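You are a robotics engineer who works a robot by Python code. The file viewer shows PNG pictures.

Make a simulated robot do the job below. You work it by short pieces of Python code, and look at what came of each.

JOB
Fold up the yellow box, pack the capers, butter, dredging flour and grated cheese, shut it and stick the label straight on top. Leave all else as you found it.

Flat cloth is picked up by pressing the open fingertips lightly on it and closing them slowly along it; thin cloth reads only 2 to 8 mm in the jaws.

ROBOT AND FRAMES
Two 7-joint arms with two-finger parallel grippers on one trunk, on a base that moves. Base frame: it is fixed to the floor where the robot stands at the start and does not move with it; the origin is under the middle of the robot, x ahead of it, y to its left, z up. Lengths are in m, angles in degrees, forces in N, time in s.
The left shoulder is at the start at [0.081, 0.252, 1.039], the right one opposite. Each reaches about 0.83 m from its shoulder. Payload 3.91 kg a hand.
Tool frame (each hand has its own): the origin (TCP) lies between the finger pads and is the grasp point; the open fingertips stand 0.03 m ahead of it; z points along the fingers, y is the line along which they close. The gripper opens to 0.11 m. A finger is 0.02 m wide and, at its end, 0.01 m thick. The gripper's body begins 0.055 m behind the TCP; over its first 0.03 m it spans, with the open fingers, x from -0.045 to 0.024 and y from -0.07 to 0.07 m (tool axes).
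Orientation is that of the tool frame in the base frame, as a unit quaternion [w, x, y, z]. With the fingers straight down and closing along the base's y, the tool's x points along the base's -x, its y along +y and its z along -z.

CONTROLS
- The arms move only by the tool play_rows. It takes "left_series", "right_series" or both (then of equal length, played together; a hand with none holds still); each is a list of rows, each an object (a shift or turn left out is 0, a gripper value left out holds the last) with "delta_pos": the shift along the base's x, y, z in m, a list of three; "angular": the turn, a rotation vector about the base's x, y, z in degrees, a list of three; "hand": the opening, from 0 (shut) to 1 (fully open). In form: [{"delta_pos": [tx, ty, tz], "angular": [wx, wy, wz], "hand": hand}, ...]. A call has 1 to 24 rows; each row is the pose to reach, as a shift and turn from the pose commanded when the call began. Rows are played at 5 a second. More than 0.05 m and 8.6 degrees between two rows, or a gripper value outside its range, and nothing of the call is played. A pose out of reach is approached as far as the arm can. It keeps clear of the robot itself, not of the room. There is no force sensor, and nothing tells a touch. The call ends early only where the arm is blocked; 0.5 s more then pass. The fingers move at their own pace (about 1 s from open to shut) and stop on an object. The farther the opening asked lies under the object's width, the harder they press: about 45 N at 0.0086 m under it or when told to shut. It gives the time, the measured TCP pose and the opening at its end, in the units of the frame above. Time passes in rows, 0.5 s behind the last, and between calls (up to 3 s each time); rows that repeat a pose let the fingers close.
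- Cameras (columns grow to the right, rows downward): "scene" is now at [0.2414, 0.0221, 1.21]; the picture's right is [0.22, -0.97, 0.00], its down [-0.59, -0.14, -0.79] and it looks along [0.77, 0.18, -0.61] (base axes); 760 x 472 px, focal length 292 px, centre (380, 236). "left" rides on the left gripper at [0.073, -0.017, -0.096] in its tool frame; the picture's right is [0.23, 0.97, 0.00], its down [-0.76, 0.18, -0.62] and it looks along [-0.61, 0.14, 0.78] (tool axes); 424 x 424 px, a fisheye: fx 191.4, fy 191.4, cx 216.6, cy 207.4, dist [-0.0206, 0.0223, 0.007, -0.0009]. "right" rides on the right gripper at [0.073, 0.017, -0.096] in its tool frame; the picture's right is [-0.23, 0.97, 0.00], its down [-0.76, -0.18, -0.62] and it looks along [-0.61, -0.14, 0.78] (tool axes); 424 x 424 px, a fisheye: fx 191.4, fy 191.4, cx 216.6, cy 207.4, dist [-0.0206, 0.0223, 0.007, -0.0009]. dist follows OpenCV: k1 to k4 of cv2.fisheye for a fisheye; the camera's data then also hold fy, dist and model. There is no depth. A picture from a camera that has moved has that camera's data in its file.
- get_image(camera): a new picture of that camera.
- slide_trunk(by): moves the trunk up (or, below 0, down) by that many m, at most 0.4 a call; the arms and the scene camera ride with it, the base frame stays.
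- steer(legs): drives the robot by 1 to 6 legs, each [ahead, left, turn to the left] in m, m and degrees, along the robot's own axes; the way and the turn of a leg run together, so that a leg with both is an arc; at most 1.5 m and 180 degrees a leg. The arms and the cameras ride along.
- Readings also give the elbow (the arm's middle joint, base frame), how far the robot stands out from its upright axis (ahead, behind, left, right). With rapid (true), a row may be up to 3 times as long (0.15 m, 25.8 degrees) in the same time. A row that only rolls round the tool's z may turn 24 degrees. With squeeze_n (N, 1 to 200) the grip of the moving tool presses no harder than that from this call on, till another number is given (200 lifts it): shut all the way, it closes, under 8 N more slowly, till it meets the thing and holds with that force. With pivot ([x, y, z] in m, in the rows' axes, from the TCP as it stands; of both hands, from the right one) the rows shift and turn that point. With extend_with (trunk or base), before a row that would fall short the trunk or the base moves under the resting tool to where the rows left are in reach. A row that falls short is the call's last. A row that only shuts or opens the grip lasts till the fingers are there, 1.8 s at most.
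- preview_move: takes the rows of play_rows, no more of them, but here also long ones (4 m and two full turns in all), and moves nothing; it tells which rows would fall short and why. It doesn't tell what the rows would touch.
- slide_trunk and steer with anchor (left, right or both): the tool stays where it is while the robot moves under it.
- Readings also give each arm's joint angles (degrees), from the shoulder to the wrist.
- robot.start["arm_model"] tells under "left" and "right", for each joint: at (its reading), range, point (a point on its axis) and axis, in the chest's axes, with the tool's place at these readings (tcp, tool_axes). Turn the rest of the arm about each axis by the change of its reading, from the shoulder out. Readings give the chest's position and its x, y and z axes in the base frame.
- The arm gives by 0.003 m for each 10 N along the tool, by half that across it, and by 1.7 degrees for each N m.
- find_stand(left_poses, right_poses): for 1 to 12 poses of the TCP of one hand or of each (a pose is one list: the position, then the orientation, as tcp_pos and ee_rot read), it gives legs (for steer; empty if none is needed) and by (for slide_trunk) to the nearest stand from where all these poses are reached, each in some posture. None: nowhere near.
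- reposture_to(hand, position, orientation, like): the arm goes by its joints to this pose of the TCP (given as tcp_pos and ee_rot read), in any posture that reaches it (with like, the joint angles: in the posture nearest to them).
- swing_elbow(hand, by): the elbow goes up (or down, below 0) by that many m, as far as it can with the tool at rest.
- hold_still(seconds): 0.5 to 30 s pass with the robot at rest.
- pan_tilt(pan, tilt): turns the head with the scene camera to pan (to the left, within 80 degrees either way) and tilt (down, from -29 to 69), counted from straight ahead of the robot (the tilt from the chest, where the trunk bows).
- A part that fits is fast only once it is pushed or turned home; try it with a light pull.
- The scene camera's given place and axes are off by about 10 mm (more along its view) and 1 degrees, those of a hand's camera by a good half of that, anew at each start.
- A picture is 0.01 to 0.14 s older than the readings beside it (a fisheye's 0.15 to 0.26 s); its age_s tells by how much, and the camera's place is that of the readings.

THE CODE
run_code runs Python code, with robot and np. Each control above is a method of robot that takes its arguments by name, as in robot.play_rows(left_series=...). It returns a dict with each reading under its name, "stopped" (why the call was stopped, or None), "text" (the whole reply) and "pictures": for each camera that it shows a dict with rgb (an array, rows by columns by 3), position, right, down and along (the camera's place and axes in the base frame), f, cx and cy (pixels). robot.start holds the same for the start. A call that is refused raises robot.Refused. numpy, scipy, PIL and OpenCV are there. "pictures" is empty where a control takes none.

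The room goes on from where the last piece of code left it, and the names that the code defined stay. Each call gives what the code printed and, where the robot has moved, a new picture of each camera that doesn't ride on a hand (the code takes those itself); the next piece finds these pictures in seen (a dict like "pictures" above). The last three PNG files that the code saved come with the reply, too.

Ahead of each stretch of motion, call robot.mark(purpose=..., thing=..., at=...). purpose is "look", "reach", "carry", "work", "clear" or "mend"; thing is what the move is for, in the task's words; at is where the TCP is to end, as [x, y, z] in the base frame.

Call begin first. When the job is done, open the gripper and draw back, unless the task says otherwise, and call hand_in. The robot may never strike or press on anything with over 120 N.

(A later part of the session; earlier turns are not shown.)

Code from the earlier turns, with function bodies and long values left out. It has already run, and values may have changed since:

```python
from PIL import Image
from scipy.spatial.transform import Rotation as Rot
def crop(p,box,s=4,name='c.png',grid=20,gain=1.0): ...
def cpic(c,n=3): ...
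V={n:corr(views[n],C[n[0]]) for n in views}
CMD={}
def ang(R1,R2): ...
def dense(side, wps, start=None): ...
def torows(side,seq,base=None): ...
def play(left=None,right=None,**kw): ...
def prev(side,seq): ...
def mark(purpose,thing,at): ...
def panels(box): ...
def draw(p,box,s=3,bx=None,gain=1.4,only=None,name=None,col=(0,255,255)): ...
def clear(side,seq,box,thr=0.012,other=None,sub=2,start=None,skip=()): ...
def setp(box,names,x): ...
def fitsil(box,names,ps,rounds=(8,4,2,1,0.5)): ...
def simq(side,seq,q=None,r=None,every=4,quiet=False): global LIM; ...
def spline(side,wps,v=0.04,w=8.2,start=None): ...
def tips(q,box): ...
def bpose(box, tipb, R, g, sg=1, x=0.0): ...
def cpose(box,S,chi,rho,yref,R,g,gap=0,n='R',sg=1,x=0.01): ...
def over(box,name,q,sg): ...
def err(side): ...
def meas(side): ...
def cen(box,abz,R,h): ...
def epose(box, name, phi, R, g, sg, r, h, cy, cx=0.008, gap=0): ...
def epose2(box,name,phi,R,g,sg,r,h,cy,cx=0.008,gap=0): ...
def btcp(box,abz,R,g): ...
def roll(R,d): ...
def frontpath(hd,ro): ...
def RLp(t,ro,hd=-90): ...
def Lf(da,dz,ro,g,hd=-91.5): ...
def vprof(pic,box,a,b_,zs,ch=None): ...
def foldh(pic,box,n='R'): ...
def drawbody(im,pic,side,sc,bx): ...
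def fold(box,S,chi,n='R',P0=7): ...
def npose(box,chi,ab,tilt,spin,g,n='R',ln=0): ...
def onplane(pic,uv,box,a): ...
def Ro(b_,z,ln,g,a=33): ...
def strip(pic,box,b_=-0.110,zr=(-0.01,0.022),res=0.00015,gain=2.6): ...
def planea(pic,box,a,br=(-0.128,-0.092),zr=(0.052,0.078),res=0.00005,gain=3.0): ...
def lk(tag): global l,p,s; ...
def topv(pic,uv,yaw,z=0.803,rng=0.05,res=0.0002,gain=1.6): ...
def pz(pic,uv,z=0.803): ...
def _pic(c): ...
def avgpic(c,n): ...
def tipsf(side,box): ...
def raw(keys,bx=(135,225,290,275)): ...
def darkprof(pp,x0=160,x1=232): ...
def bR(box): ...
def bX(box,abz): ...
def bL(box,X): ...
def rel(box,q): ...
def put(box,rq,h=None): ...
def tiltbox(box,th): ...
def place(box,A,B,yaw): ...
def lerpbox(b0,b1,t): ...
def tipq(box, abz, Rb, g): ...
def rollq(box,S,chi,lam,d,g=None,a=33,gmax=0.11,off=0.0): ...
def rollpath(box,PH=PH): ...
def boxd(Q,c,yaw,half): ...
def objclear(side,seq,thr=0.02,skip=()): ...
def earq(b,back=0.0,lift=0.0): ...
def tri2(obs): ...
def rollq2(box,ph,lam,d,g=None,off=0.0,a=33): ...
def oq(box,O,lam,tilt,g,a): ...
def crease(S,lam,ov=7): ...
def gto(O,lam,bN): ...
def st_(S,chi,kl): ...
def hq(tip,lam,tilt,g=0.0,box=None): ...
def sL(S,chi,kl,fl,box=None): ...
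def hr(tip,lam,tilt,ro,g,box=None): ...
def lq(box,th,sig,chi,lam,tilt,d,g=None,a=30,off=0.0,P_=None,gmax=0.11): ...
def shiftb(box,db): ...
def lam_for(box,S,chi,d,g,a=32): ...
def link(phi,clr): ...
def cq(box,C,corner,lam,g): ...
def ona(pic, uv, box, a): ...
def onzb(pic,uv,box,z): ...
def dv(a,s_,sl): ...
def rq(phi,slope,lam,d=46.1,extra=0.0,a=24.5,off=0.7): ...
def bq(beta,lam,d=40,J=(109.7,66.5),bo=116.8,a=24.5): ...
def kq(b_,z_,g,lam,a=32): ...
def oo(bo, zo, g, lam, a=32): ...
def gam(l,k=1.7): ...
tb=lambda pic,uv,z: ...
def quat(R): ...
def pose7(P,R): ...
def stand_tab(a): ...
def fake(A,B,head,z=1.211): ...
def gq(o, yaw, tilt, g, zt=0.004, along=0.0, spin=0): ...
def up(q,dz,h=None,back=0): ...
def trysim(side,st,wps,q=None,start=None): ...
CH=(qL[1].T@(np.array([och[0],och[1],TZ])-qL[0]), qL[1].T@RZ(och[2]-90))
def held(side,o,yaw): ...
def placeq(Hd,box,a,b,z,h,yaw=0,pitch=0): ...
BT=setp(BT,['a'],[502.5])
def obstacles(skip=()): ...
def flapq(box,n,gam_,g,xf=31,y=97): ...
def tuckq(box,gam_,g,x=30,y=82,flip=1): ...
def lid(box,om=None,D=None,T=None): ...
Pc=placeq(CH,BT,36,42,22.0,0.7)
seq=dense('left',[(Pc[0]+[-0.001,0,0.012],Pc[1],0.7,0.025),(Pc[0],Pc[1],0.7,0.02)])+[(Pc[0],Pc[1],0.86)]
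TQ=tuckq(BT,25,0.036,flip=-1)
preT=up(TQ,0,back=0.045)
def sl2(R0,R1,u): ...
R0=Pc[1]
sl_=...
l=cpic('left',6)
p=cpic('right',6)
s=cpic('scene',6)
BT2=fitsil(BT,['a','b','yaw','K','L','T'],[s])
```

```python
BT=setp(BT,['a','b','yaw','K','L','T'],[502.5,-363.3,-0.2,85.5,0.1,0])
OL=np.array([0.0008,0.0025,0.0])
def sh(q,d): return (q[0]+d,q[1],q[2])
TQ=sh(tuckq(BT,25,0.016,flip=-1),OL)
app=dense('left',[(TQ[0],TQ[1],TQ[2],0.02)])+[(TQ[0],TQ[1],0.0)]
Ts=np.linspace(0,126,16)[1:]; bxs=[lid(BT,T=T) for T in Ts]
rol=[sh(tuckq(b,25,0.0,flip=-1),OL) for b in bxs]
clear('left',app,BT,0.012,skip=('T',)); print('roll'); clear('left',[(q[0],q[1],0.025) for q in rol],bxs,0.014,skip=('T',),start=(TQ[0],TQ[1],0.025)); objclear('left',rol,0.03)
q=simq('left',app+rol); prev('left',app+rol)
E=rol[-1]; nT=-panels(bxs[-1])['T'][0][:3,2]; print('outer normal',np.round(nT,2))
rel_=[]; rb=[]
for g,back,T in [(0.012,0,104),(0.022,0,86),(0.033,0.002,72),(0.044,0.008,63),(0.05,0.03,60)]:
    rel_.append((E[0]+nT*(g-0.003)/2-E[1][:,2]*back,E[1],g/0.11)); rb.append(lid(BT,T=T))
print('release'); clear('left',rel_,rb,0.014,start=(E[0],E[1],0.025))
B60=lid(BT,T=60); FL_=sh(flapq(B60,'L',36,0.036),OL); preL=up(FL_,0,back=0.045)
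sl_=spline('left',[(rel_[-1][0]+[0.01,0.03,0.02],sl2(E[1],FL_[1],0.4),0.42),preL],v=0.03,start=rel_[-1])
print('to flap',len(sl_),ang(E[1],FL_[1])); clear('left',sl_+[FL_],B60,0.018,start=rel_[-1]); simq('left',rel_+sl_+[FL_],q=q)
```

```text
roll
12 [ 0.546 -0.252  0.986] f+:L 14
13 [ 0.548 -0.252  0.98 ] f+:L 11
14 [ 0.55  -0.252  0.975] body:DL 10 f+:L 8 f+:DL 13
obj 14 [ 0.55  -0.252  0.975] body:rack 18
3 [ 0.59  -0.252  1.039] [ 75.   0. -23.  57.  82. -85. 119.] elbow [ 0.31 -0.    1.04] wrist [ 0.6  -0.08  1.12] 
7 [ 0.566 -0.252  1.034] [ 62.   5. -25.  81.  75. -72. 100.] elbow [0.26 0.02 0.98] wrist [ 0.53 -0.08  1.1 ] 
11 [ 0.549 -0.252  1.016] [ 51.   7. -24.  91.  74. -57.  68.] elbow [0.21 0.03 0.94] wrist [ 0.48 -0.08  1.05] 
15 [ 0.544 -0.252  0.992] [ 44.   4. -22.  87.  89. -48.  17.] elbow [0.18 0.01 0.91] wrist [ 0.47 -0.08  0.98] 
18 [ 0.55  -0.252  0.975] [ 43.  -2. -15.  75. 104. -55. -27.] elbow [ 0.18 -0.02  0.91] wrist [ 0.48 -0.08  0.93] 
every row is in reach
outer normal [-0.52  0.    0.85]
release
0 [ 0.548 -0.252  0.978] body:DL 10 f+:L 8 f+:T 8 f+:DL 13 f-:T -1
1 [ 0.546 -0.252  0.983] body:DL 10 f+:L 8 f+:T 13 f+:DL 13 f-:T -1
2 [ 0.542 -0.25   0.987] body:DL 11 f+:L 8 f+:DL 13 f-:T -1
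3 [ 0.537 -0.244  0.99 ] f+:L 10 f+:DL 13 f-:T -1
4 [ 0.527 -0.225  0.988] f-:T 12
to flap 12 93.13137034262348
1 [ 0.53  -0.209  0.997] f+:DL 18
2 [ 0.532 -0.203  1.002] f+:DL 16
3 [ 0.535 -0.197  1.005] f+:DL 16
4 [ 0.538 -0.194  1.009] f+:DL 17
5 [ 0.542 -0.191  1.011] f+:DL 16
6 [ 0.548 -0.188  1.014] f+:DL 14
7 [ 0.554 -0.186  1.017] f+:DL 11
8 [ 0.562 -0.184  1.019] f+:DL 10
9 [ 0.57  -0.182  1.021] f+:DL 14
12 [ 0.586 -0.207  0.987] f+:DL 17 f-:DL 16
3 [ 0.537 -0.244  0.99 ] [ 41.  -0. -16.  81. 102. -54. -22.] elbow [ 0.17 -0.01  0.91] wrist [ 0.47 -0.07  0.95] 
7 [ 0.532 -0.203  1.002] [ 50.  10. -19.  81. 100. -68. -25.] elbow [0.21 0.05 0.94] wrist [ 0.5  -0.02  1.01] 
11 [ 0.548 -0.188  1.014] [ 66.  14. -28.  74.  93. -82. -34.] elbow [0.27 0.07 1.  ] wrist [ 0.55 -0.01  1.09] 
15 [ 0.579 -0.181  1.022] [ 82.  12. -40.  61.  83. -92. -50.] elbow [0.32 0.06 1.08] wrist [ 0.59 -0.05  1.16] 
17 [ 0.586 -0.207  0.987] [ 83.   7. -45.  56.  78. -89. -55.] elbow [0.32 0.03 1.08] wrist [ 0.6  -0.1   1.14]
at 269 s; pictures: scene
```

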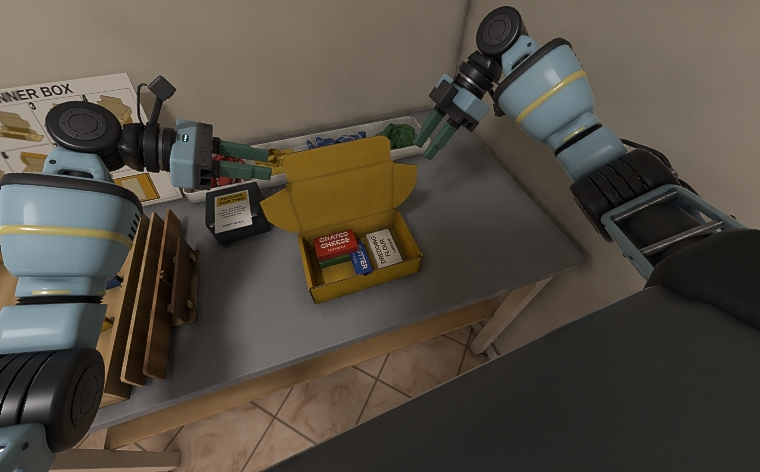

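```python
crop(V['s43'],(130,185,260,385),s=5,name='c.png',grid=10,gain=1.5); crop(V['fl_r3'],(330,120,424,300),s=5,name='c3.png',grid=10,gain=1.5)
crop(V['t_s'],(90,195,220,405),s=5,name='c2.png',grid=10,gain=1.5); crop(V['s46'],(70,265,200,472),s=5,name='c3.png',grid=10,gain=1.5)
```

```text
at 269 s; pictures: c.png, c2.png, c3.png
```

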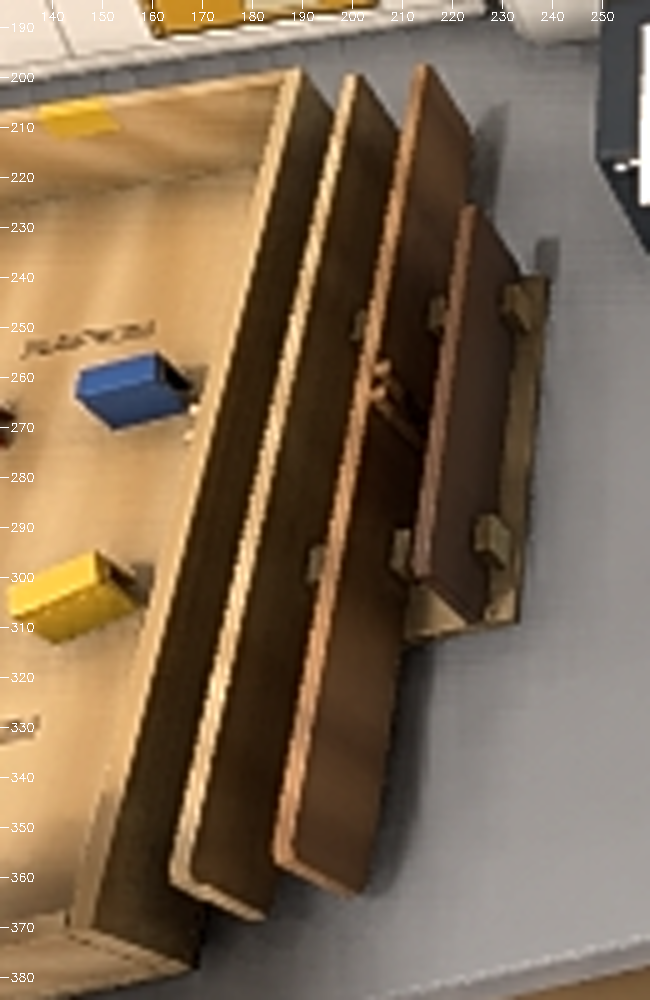

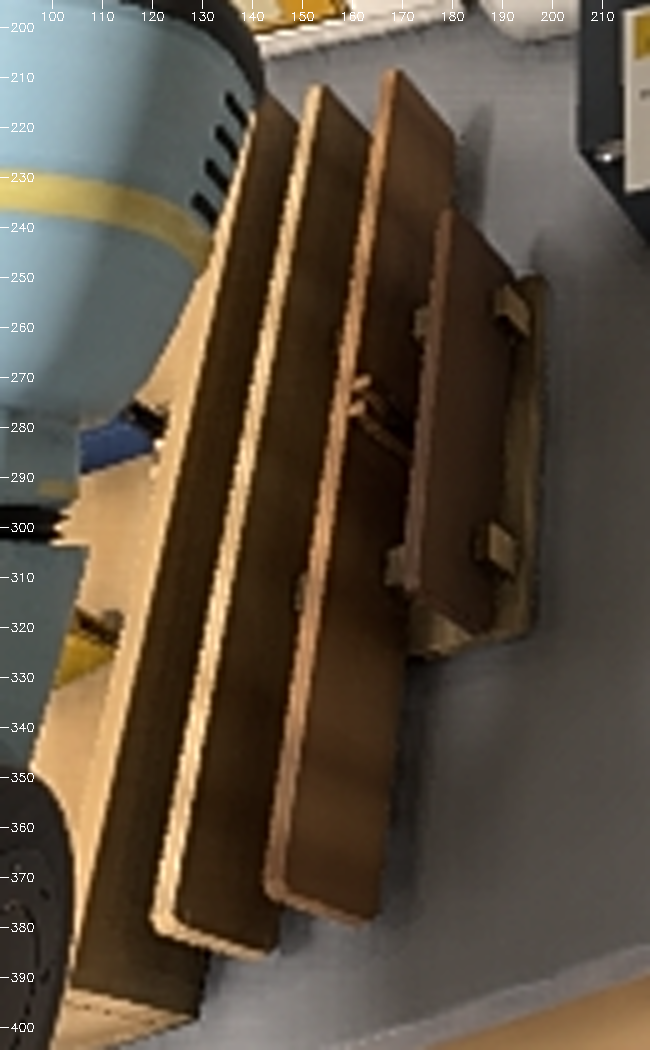

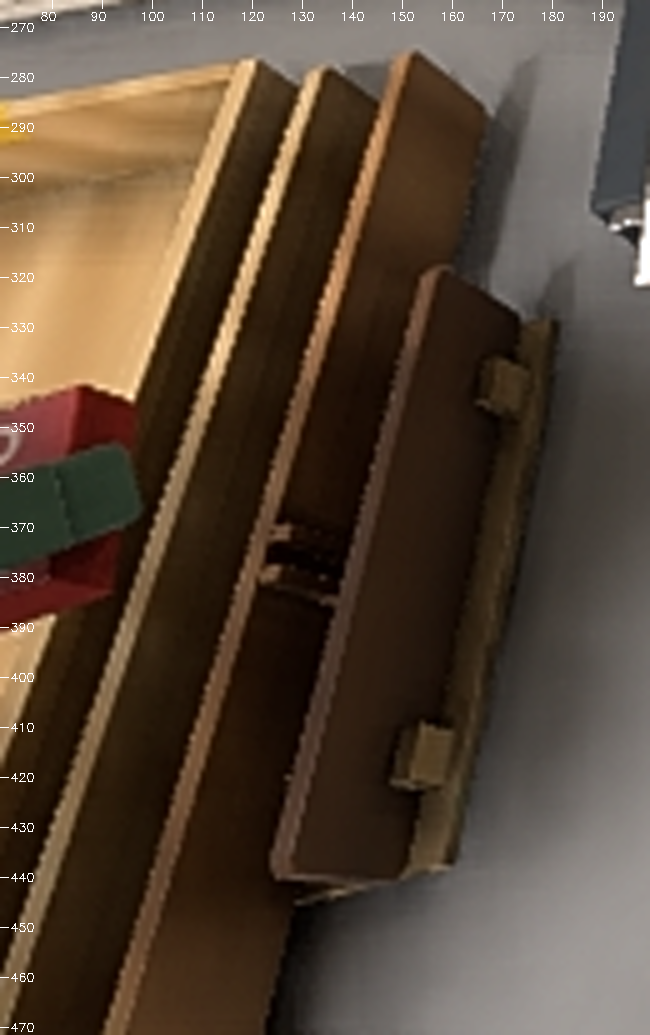

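```python
for nm,a,b,c in [('short near',(213.5,298),(172,310.5),(126,437)),('short far',(223,226.5),(179,237),(157,319)),('long far',(214.5,198),(168,209),(151.5,275.5)),('long near',(186,355),(144.5,371),None),('base near',(233.5,309),(196,321),(160.5,438))]:
    ob_=[(V['s43'],a),(V['t_s'],b)]+([(V['s46'],c)] if c else []); X,res=tri2(ob_); print(nm,np.round(X,3),[r_.tolist() for r_ in res])
print(tb(V['t_s'],(144.5,371),0.862))
```

```text
short near [ 0.479 -0.001  0.856] [[0.2, -0.1], [-0.4, 0.1], [0.3, -0.0]]
short far [ 0.66  -0.001  0.853] [[0.4, -0.1], [0.1, 0.3], [-0.5, -0.2]]
long far [0.758 0.028 0.854] [[-0.1, -0.0], [0.2, 0.0], [-0.1, 0.0]]
long near [0.379 0.031 0.859] [[0.2, -0.3], [-0.2, 0.3]]
base near [ 0.477 -0.015  0.799] [[0.2, 0.4], [-0.4, -0.3], [0.2, -0.1]]
[0.3783 0.0287 0.862 ]
at 269 s; pictures: none, as the robot has not moved
```

```python
mark('reach','yellow box',TQ[0]); r=play(left=app,squeeze_n=40)
if r['stopped'] is None and r['left_finger_gap']<0.005:
    mark('work','yellow box',rol[-1][0]); play(left=rol)
s=cpic('scene',4); p=cpic('right',4); l=cpic('left',3)
draw(s,bxs[-1],s=5,bx=(245,120,445,320),name='c.png'); draw(p,bxs[-1],s=3,bx=(130,40,350,280),name='cr.png',gain=1.6)
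```

```text
left tcp [ 0.5897 -0.2531  1.0398] err mm [-0.4 -1.1  0.3] deg [-0.2 -0.3  0.3] gap 0.0019 q [74.7, 0.2, -23.2, 57.9, 81.7, -85.0, 119.5] elbow [0.307 0.001 1.039]
t 270.8 stopped None out [0.668, 0.28, 0.313, 0.522] chest [ 0.011 -0.258  1.211]
left tcp [ 0.5497 -0.2524  0.9746] err mm [-0.8 -0.6  0. ] deg [-0.3 -0.3 -0.1] gap 0.0017 q [43.2, -2.9, -14.1, 74.7, 103.1, -56.2, -27.2] elbow [ 0.18  -0.02   0.914]
t 274.2 stopped None out [0.642, 0.28, 0.31, 0.522] chest [ 0.011 -0.258  1.211]
at 274 s; pictures: scene, c.png, cr.png
```

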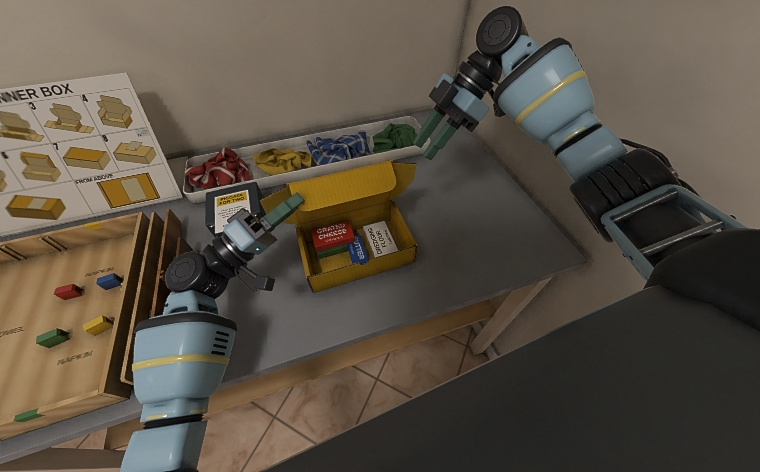

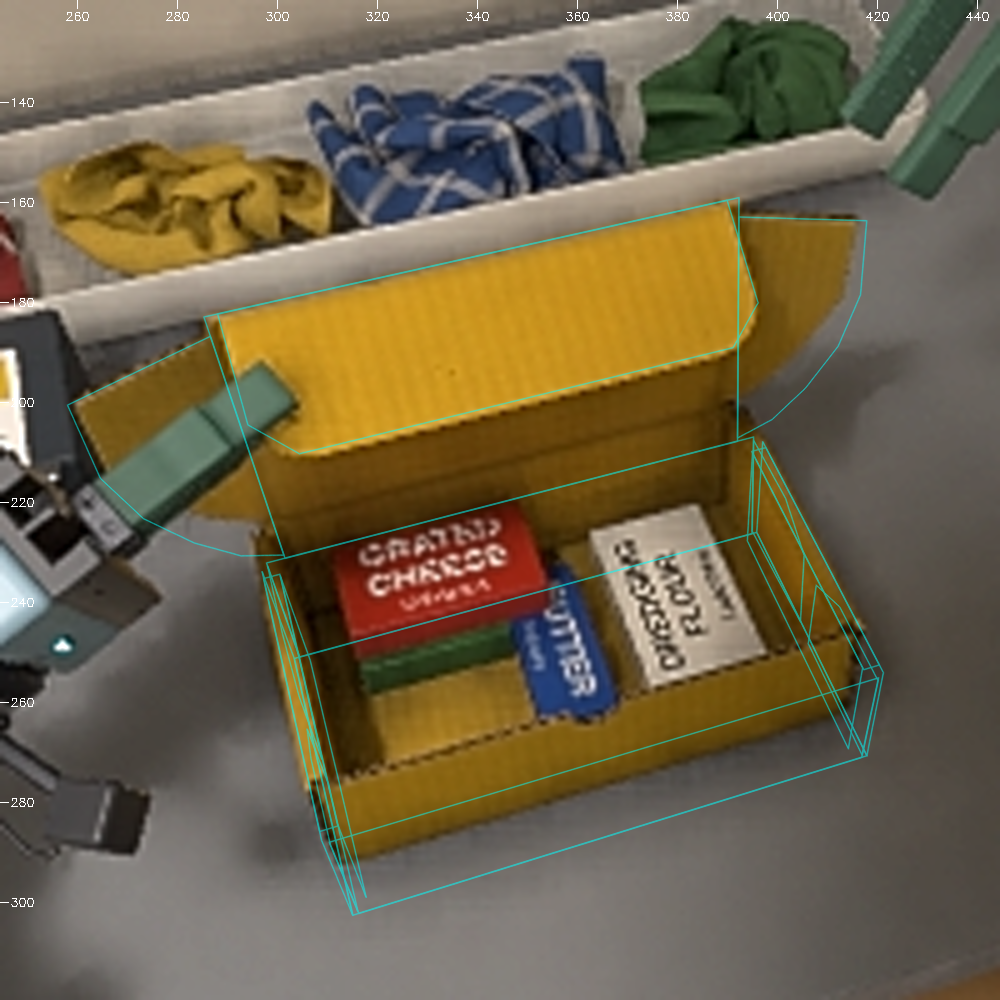

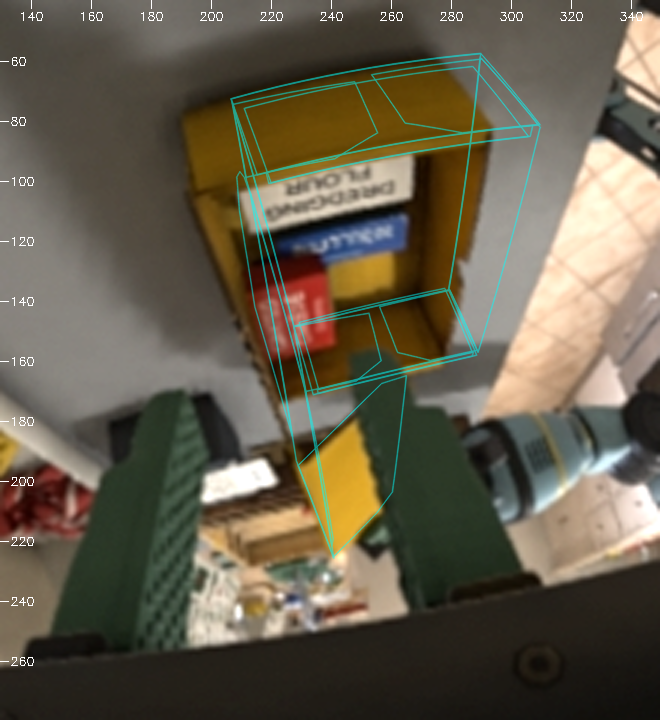

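```python
rel2=rel_[:-1]+[(rel_[-1][0]+[0,0.004,0.002],rel_[-1][1],rel_[-1][2])]
sl_=rel2+spline('left',[(rel2[-1][0]+[0.012,0.034,0.024],sl2(E[1],FL_[1],0.4),0.42),(preL[0]+[0.018,0.004,0.008],preL[1],preL[2])],v=0.03,start=rel2[-1])
Bs=[setp(lid(BT,om,52),['a'],[526]) for om in (-4,2,7)]
for b in Bs: print('-'); clear('left',sl_[4:],b,0.012,start=sl_[3])
mark('clear','yellow box',sl_[-1][0]); play(left=sl_)
s=cpic('scene',6); p=cpic('right',6); l=cpic('left',6); V['u_s'],V['u_r'],V['u_l']=s,p,l
B50=fitsil(Bs[0],['a','b','yaw','L','T'],[s])
draw(s,B50,s=5,bx=(245,120,445,320),name='c.png'); draw(p,B50,s=3,bx=(130,40,350,280),name='cr.png',gain=1.6); draw(l,B50,s=3,bx=(90,30,330,280),name='cl.png',gain=1.4)
```

```text
-
0 [ 0.527 -0.221  0.99 ] f+:DL 1
1 [ 0.528 -0.211  0.996] f+:DL -0
2 [ 0.53  -0.202  1.001] f+:DL 2
3 [ 0.533 -0.195  1.007] f+:DL 3
4 [ 0.536 -0.189  1.011] f+:DL 7
5 [ 0.54  -0.186  1.015] f+:DL 12
-
0 [ 0.527 -0.221  0.99 ] f+:DL -1
1 [ 0.528 -0.211  0.996] f+:DL -1
2 [ 0.53  -0.202  1.001] f+:DL -1
3 [ 0.533 -0.195  1.007] f+:DL 0
4 [ 0.536 -0.189  1.011] f+:DL 8
-
0 [ 0.527 -0.221  0.99 ] f+:DL -1
1 [ 0.528 -0.211  0.996] f+:DL -1
2 [ 0.53  -0.202  1.001] f+:DL -1
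3 [ 0.533 -0.195  1.007] f+:DL 4
left tcp [ 0.6052 -0.1769  1.0327] err mm [-1.9  0.1  1.2] deg [ 0.1  0.2 -0. ] gap 0.0363 q [89.3, 7.2, -41.9, 49.9, 78.4, -94.5, -58.5] elbow [0.337 0.033 1.115]
t 278.3 stopped None out [0.695, 0.28, 0.353, 0.522] chest [ 0.011 -0.258  1.211]
{'a': 528.5, 'b': -363.3, 'yaw': 0.4, 'L': -11.5, 'T': 47.4} cost 15976
at 278 s; pictures: scene, c.png, cr.png, cl.png
```

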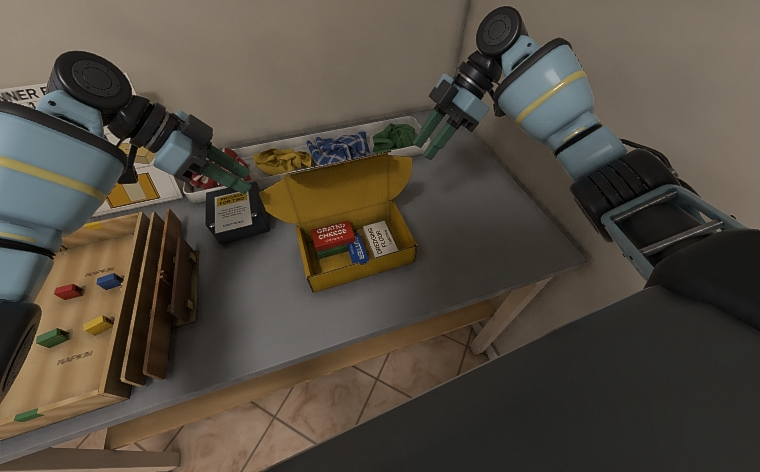

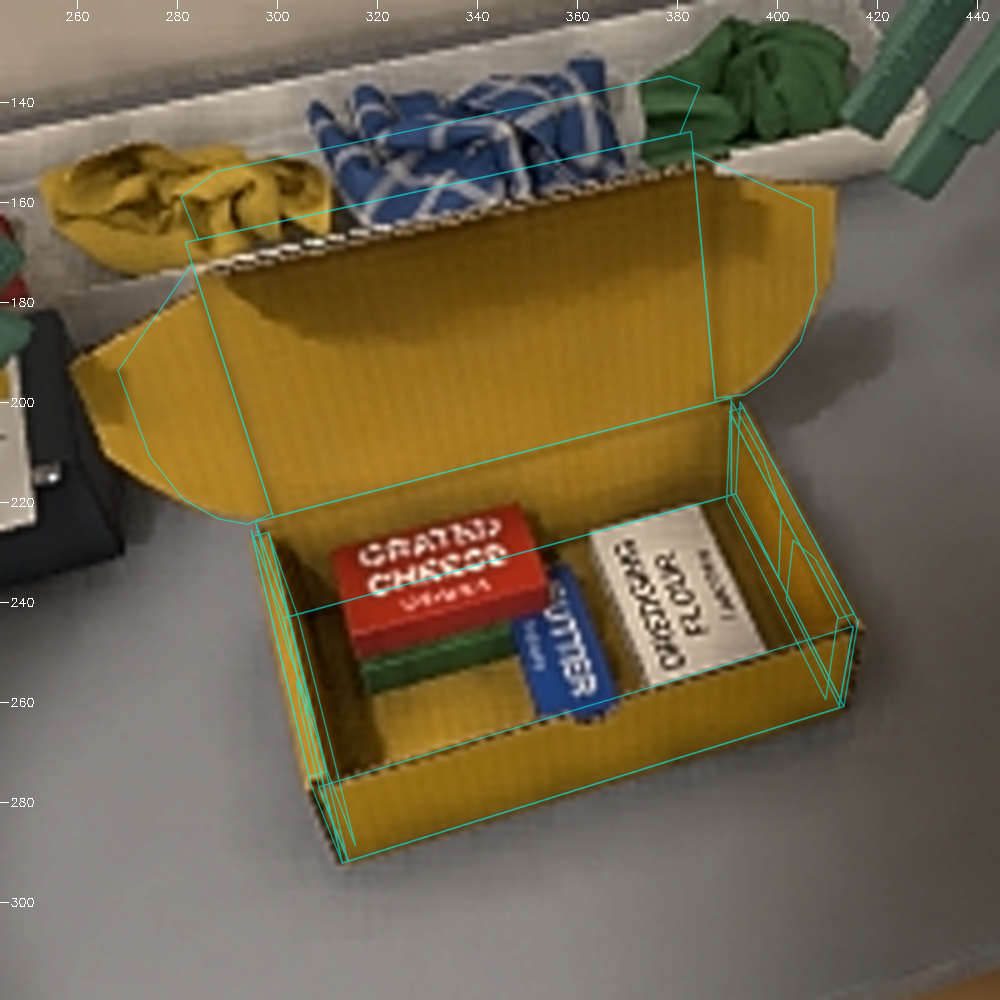

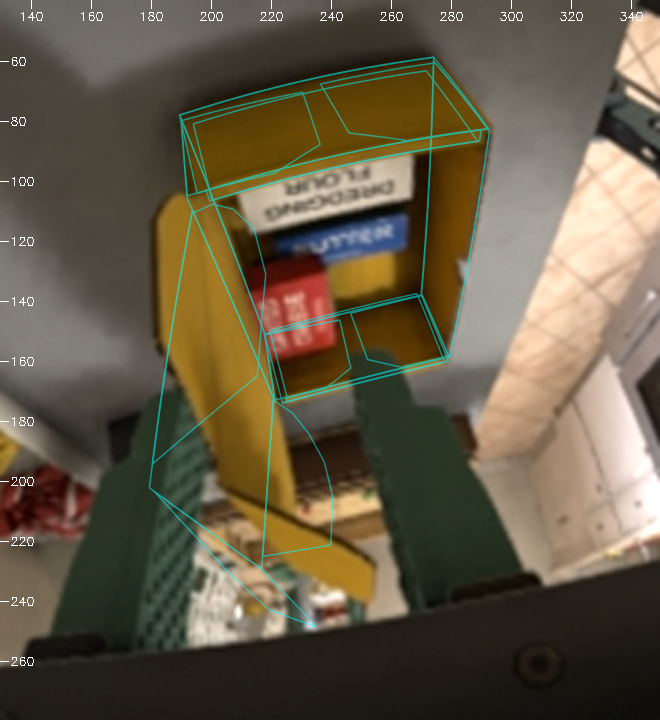

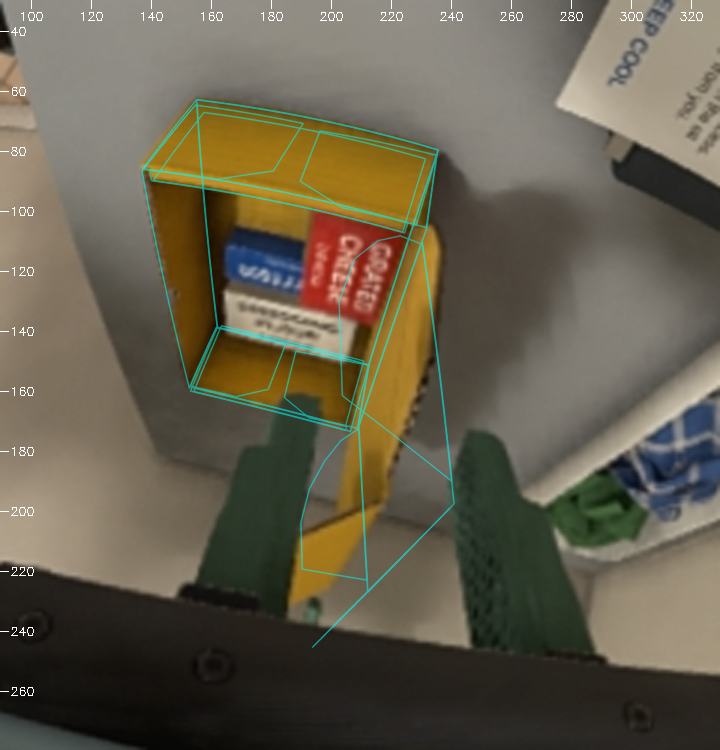

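```python
b=setp(lid(BT,-3,0,55),['a','b','yaw'],[528,-363.3,0.3])
obs=[(p,'L',(0.131,-0.105,0),(203,202)),(p,'T',(0.058,-0.085,0),(254,228)),(p,'DR',(0.057,0.106,0),(183,153)),(l,'L',(0.131,0.105,0),(218.5,196.5)),(l,'DL',(0.057,-0.106,0),(236,148))]
crop(gam(p,1.3),(165,90,275,260),s=6,name='cr.png',grid=10); crop(gam(l,1.1),(170,90,260,250),s=6,name='cl.png',grid=10)
B50=fitsil(b,['a','b','yaw','L','T','DL','DR'],[s,p,l])
Image.fromarray(np.hstack([draw(p,B50,s=3,bx=(150,40,310,280),gain=1.6),draw(l,B50,s=3,bx=(120,30,280,270),gain=1.4),draw(s,B50,s=3,bx=(245,80,445,320))])).save('c.png')
```

```text
{'a': 531.0, 'b': -364.8, 'yaw': 0.3, 'L': 1.5, 'T': 51.5, 'DL': 2.5, 'DR': 1.0} cost 23739
at 278 s; pictures: cr.png, cl.png, c.png
```

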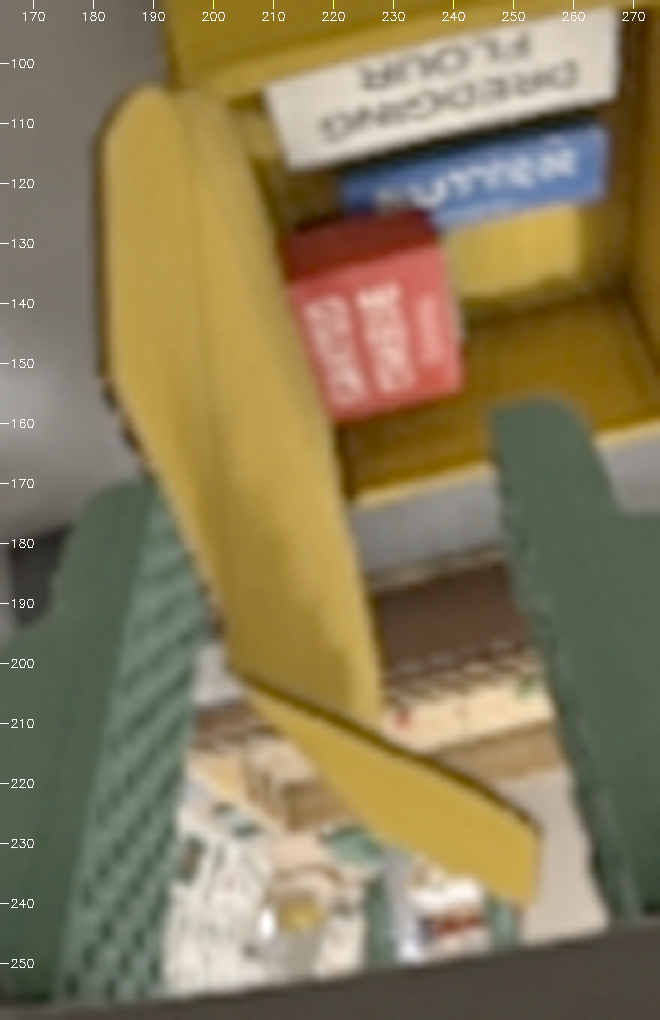

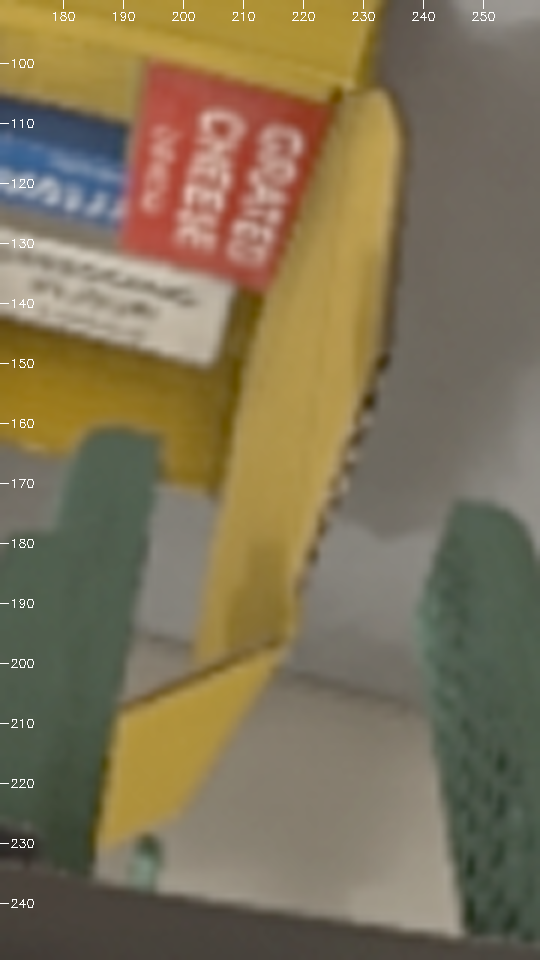

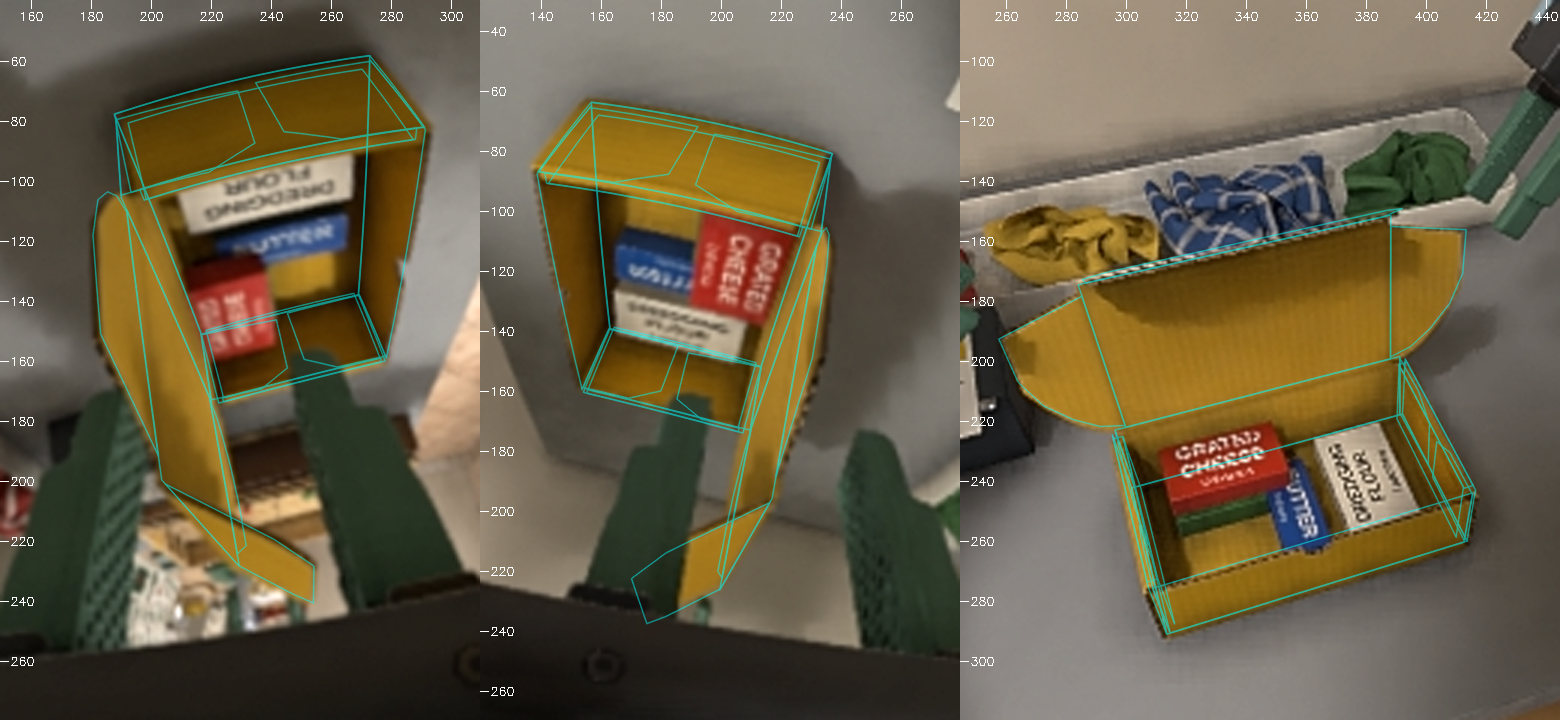

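```python
B50=setp(B50,['a','b','L','DL','DR','T'],[529.5,-364.3,1.0,0.5,0.5,52]); om0=B50['ang']['K']+B50['ang']['L']-90; print(om0)
OLd=np.array([0.001,0.0005,-0.0008]); ORd=np.array([-0.001,0.001,0.0005])
def both(box,g_,g): return sh(flapq(box,'L',g_,g),OLd),sh(flapq(box,'R',g_,g),ORd)
FL_,FR_=both(B50,34,0.016)
apL=spline('left',[(FL_[0]-FL_[1][:,2]*0.03,FL_[1],0.26),FL_],v=0.022); apR=spline('right',[(FR_[0]-FR_[1][:,2]*0.035,FR_[1],0.28),FR_],v=0.022)
n=max(len(apL),len(apR)); apL+=[apL[-1]]*(n-len(apL)); apR+=[apR[-1]]*(n-len(apR))
clear('left',apL,B50,0.01); clear('right',apR,B50,0.01)
path=[(om0,D,34) for D in (8,16,24,32,40,48,56)]+[(om0+1,64,34),(om0+3,71.5,34),(om0+5.5,79,34),(om0+9,86,34),(om0+14,92,34),(17.5,94.5,33.5),(25,94.5,33),(32,94,32),(39,93.5,31),(46,93,30),(52,92.5,29.5)]
bxs=[lid(B50,om,D) for om,D,_ in path]; qq=[both(b,pp[2],0) for b,pp in zip(bxs,path)]; fL=[q[0] for q in qq]; fR=[q[1] for q in qq]
print([round(ang(a[1],b[1]),1) for a,b in zip([FL_]+fL,fL)])
print('L'); clear('left',[(q[0],q[1],0.025) for q in fL],bxs,0.015,skip=('DL',),start=(FL_[0],FL_[1],0.025),other=fR[-1]); objclear('left',fL,0.03)
print('R'); clear('right',[(q[0],q[1],0.025) for q in fR],bxs,0.015,skip=('DR',),start=(FR_[0],FR_[1],0.025))
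simq('left',apL+fL); simq('right',apR+fR)
idx=[len(apL)-1]+list(range(len(apL),len(apL)+len(fL)))
print(robot.preview_move(left_series=torows('left',[(apL+fL)[i] for i in idx]),right_series=torows('right',[(apR+fR)[i] for i in idx]))['text'])
```

```text
-3.5
1 [ 0.611 -0.2    1.003] f-:DL 9
2 [ 0.61  -0.211  0.987] f+:DL 8 f-:DL 5
2 [ 0.609 -0.516  0.988] f+:DR 8 f-:DR 5
[np.float64(7.5), np.float64(8.0), np.float64(8.0), np.float64(8.0), np.float64(8.0), np.float64(8.0), np.float64(8.0), np.float64(8.1), np.float64(7.8), np.float64(7.9), np.float64(7.8), np.float64(7.8), np.float64(7.0), np.float64(7.0), np.float64(6.0), np.float64(6.0), np.float64(6.0), np.float64(5.5)]
L
10 [ 0.544 -0.255  0.982] f-:T 14
11 [ 0.534 -0.26   0.977] body:T 14 f+:T 14 f-:T 9
12 [ 0.521 -0.263  0.968] body:T 11 f+:L 14 f+:T 10 f-:L 13 f-:T 3
13 [ 0.509 -0.263  0.956] body:T 9 f+:L 14 f+:T 9 f-:L 13 f-:T 2
14 [ 0.499 -0.262  0.945] body:T 10 f+:L 14 f+:T 9 f-:L 13 f-:T 2
15 [ 0.49  -0.262  0.932] body:T 10 f+:L 14 f+:T 8 f-:L 14 f-:T 1
16 [ 0.483 -0.261  0.918] body:T 10 f+:L 14 f+:T 8 f-:L 14 f-:T 0
17 [ 0.478 -0.261  0.905] body:T 11 f+:T 9 f-:L 15 f-:T 1
R
10 [ 0.543 -0.472  0.984] f+:T 14
11 [ 0.533 -0.467  0.978] f+:T 9 f-:T 14
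12 [ 0.52  -0.465  0.969] body:T 13 f+:L 15 f+:T 3 f-:T 10
13 [ 0.508 -0.465  0.958] body:T 12 f+:L 14 f+:T 2 f-:T 8
14 [ 0.498 -0.465  0.946] body:T 12 f+:L 14 f+:T 1 f-:T 8
15 [ 0.489 -0.466  0.933] body:T 12 f+:L 14 f+:T 0 f-:T 7
16 [ 0.482 -0.466  0.919] body:T 12 f+:L 14 f+:T -1 f-:L 15 f-:T 7
17 [ 0.477 -0.467  0.907] body:T 13 f+:T -0 f-:T 7
3 [ 0.604 -0.211  0.988] [ 84.   6. -45.  56.  72. -86. -48.] elbow [0.33 0.03 1.08] wrist [ 0.6  -0.11  1.15] 
7 [ 0.58  -0.222  0.989] [ 77.  11. -48.  81.  54. -82.  -2.] elbow [0.3  0.05 1.04] wrist [ 0.52 -0.14  1.15] 
11 [ 0.559 -0.243  0.988] [ 74.   7. -53.  91.  29. -90.  37.] elbow [0.3  0.02 1.03] wrist [ 0.46 -0.21  1.15] 
15 [ 0.521 -0.263  0.968] [ 66.   4. -64.  99.  -2. -95.  66.] elbow [0.27 0.   0.99] wrist [ 0.37 -0.27  1.09] 
19 [ 0.483 -0.261  0.918] [ 58.  10. -81. 101. -35. -84.  84.] elbow [0.23 0.03 0.95] wrist [ 0.3  -0.27  0.96] 
20 [ 0.478 -0.261  0.905] [ 57.  10. -84.  98. -42. -83.  89.] elbow [0.22 0.03 0.94] wrist [ 0.29 -0.27  0.93] 
3 [ 0.603 -0.515  0.989] [ 76.  34. -32.  66.  80. -97. -60.] elbow [ 0.3  -0.67  1.07] wrist [ 0.6  -0.62  1.15] 
7 [ 0.579 -0.505  0.99 ] [ 64.  41. -29.  92.  68. -86. -18.] elbow [ 0.26 -0.7   1.04] wrist [ 0.52 -0.59  1.15] 
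11 [ 0.558 -0.483  0.989] [ 59.  39. -32. 109.  44. -88.  23.] elbow [ 0.25 -0.7   1.02] wrist [ 0.46 -0.52  1.15] 
15 [ 0.52  -0.465  0.969] [ 46.  37. -37. 124.   9. -87.  53.] elbow [ 0.2  -0.69  0.97] wrist [ 0.37 -0.46  1.09] 
19 [ 0.482 -0.466  0.919] [ 25.  40. -41. 124. -34. -60.  73.] elbow [ 0.11 -0.7   0.94] wrist [ 0.3  -0.46  0.97] 
20 [ 0.477 -0.467  0.907] [ 22.  39. -41. 121. -45. -55.  80.] elbow [ 0.09 -0.7   0.93] wrist [ 0.29 -0.46  0.93] 
elbow most right -0.705
every row is in reach
at 278 s; pictures: scene
```

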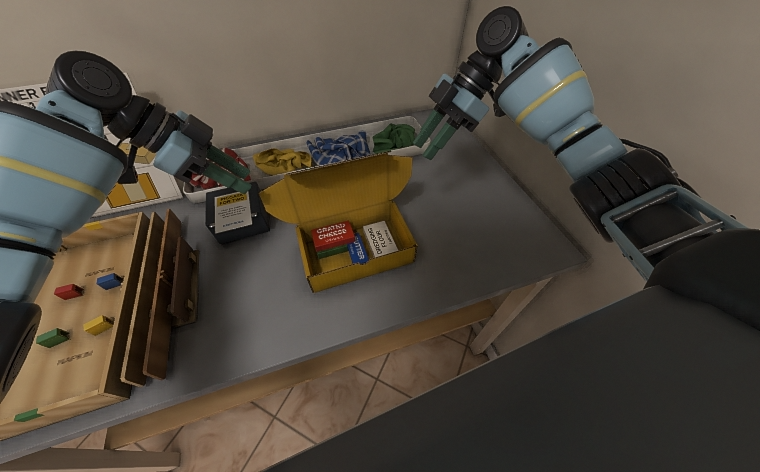

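```python
mark('reach','yellow box',FR_[0]); r=play(left=apL+[(FL_[0],FL_[1],0.0)],right=apR+[(FR_[0],FR_[1],0.0)],squeeze_n=25)
if r['stopped'] is None and max(r['left_finger_gap'],r['right_finger_gap'])<0.005:
    s=cpic('scene',2); V['v0']=s
    mark('work','yellow box',fR[11][0]); play(left=fL[:12],right=fR[:12])
s=cpic('scene',4); p=cpic('right',4); l=cpic('left',4); b=bxs[11]
draw(s,b,s=5,bx=(245,120,445,320),name='c.png'); draw(p,b,s=2,name='cr.png',gain=1.6); draw(l,b,s=2,name='cl.png',gain=1.6)
```

```text
left tcp [ 0.6096 -0.2123  0.9866] err mm [-0.2 -1.7 -0.6] deg [-0.1  0.2 -0.2] gap 0.0021 q [87.4, 2.7, -44.4, 45.6, 74.6, -89.0, -59.9] elbow [0.333 0.007 1.102]
right tcp [ 0.6105 -0.5154  0.9887] err mm [1.1 0.3 0.2] deg [0.1 0.1 0.3] gap 0.002 q [79.7, 31.3, -33.3, 57.5, 80.7, -100.4, -70.7] elbow [ 0.321 -0.654  1.083]
t 280.0 stopped None out [0.691, 0.28, 0.326, 0.488] chest [ 0.011 -0.258  1.211]
left tcp [ 0.5323 -0.2604  0.978 ] err mm [-1.6  0.1  1.4] deg [ 0.  -0.1 -0.2] gap 0.002 q [68.5, 2.4, -60.2, 96.4, 6.0, -95.9, 60.4] elbow [ 0.28  -0.004  1.001]
right tcp [ 0.5315 -0.4663  0.9803] err mm [-1.5  0.3  2.4] deg [-0.  -0.2 -0. ] gap 0.002 q [50.7, 35.4, -34.2, 120.9, 17.7, -90.8, 47.4] elbow [ 0.22  -0.68   0.981]
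t 283.3 stopped None out [0.572, 0.28, 0.321, 0.509] chest [ 0.01  -0.258  1.211]
at 283 s; pictures: scene, c.png, cr.png, cl.png
```

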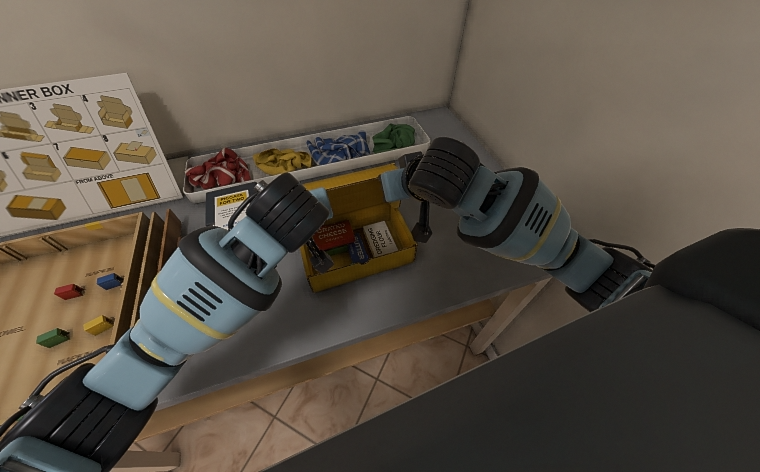

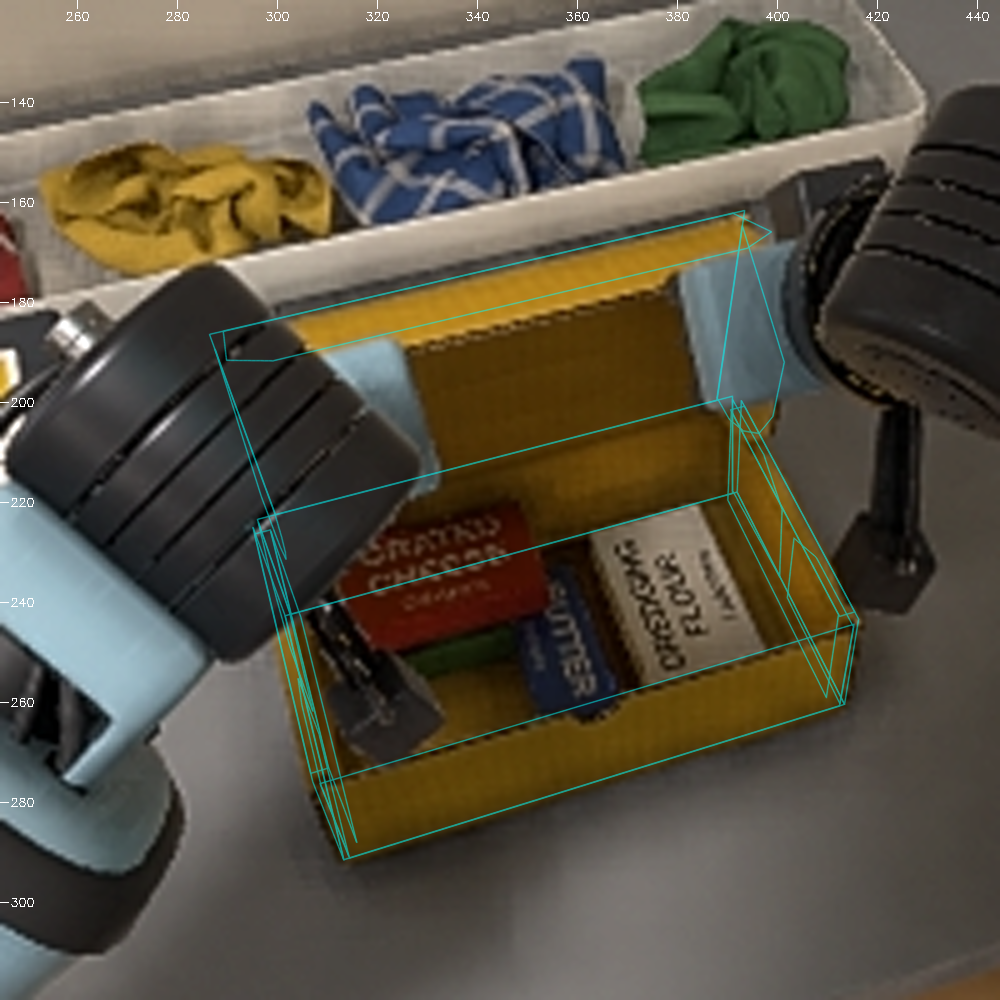

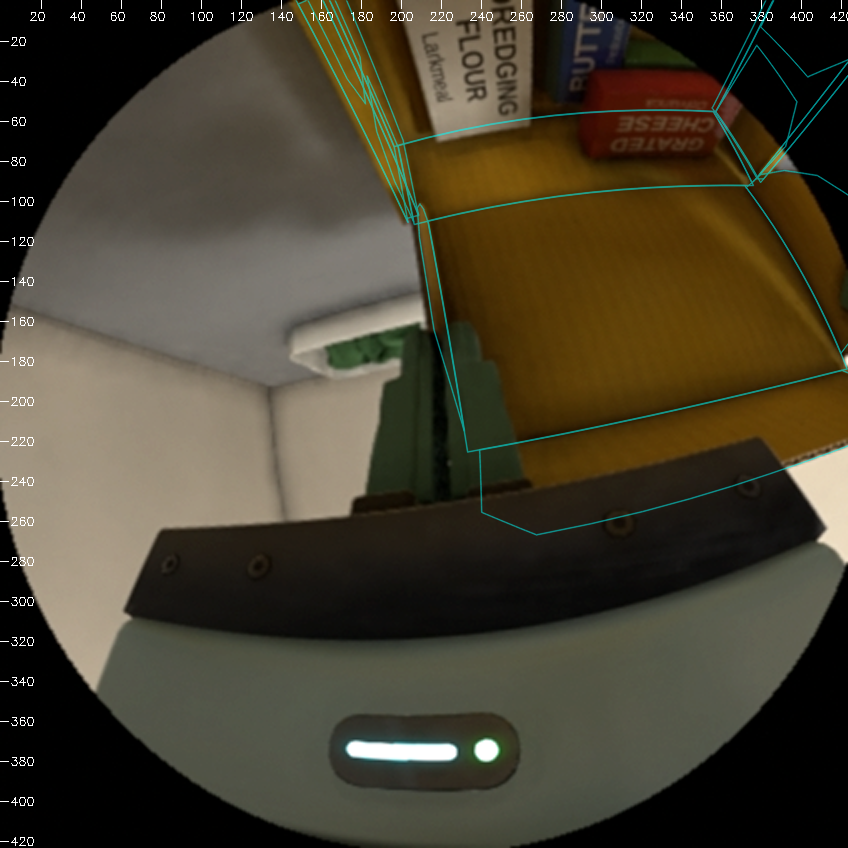

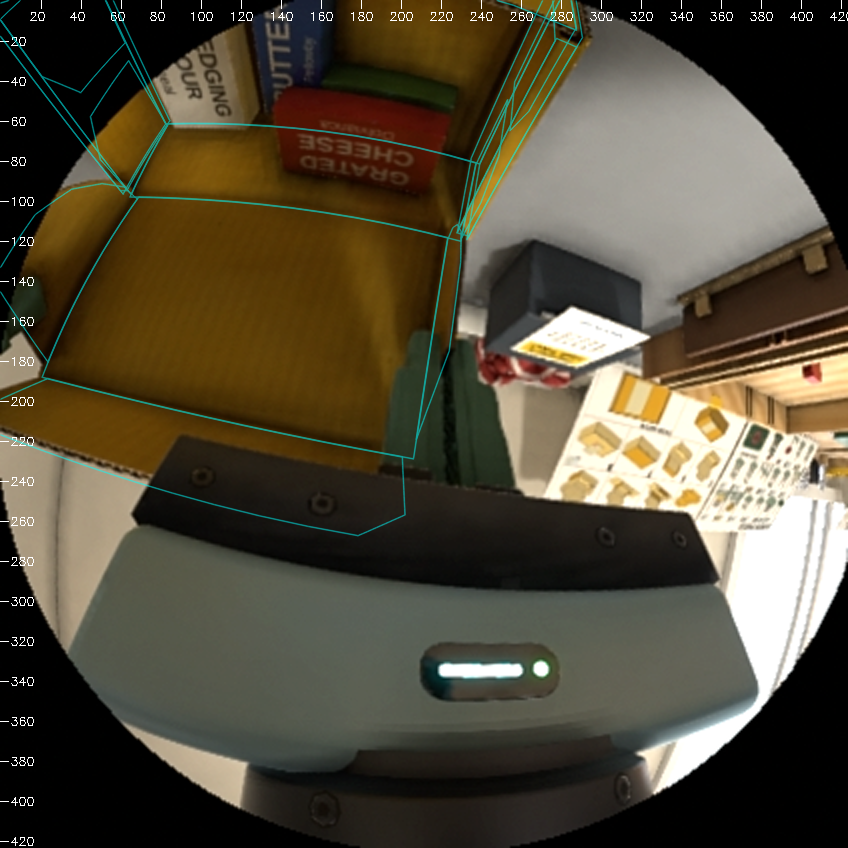

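```python
path=[(17,95.5,33.5),(24.5,95.5,33),(32,95,32),(39,94.5,31),(46,93.5,30),(53,93,29)]
bxs=[lid(B50,om,D) for om,D,_ in path]; qq=[both(b,pp[2],0) for b,pp in zip(bxs,path)]; dz=np.array([0.001,0,-0.001]); fL=[sh(q[0],dz) for q in qq]; fR=[sh(q[1],dz) for q in qq]
mark('work','yellow box',fR[-1][0]); play(left=fL,right=fR)
s=cpic('scene',4); p=cpic('right',4); l=cpic('left',4); b=bxs[-1]; V['w_l'],V['w_r'],V['w_s']=l,p,s
draw(s,b,s=5,bx=(245,120,445,320),name='c.png'); draw(p,b,s=2,name='cr.png',gain=2); draw(l,b,s=2,name='cl.png',gain=2)
```

```text
left tcp [ 0.4769 -0.2628  0.9051] err mm [-1.3 -1.3  2.8] deg [-0.1 -1.2 -0. ] gap 0.002 q [56.7, 9.7, -84.3, 97.1, -44.4, -82.8, 90.3] elbow [0.22  0.034 0.938]
right tcp [ 0.477  -0.4664  0.9061] err mm [-0.3 -0.2  2.5] deg [-0.2 -1.1 -0.1] gap 0.002 q [20.7, 37.7, -39.9, 120.3, -48.5, -54.0, 81.4] elbow [ 0.083 -0.692  0.927]
t 284.9 stopped None out [0.519, 0.28, 0.334, 0.518] chest [ 0.01  -0.258  1.21 ]
at 285 s; pictures: scene, c.png, cr.png, cl.png
```

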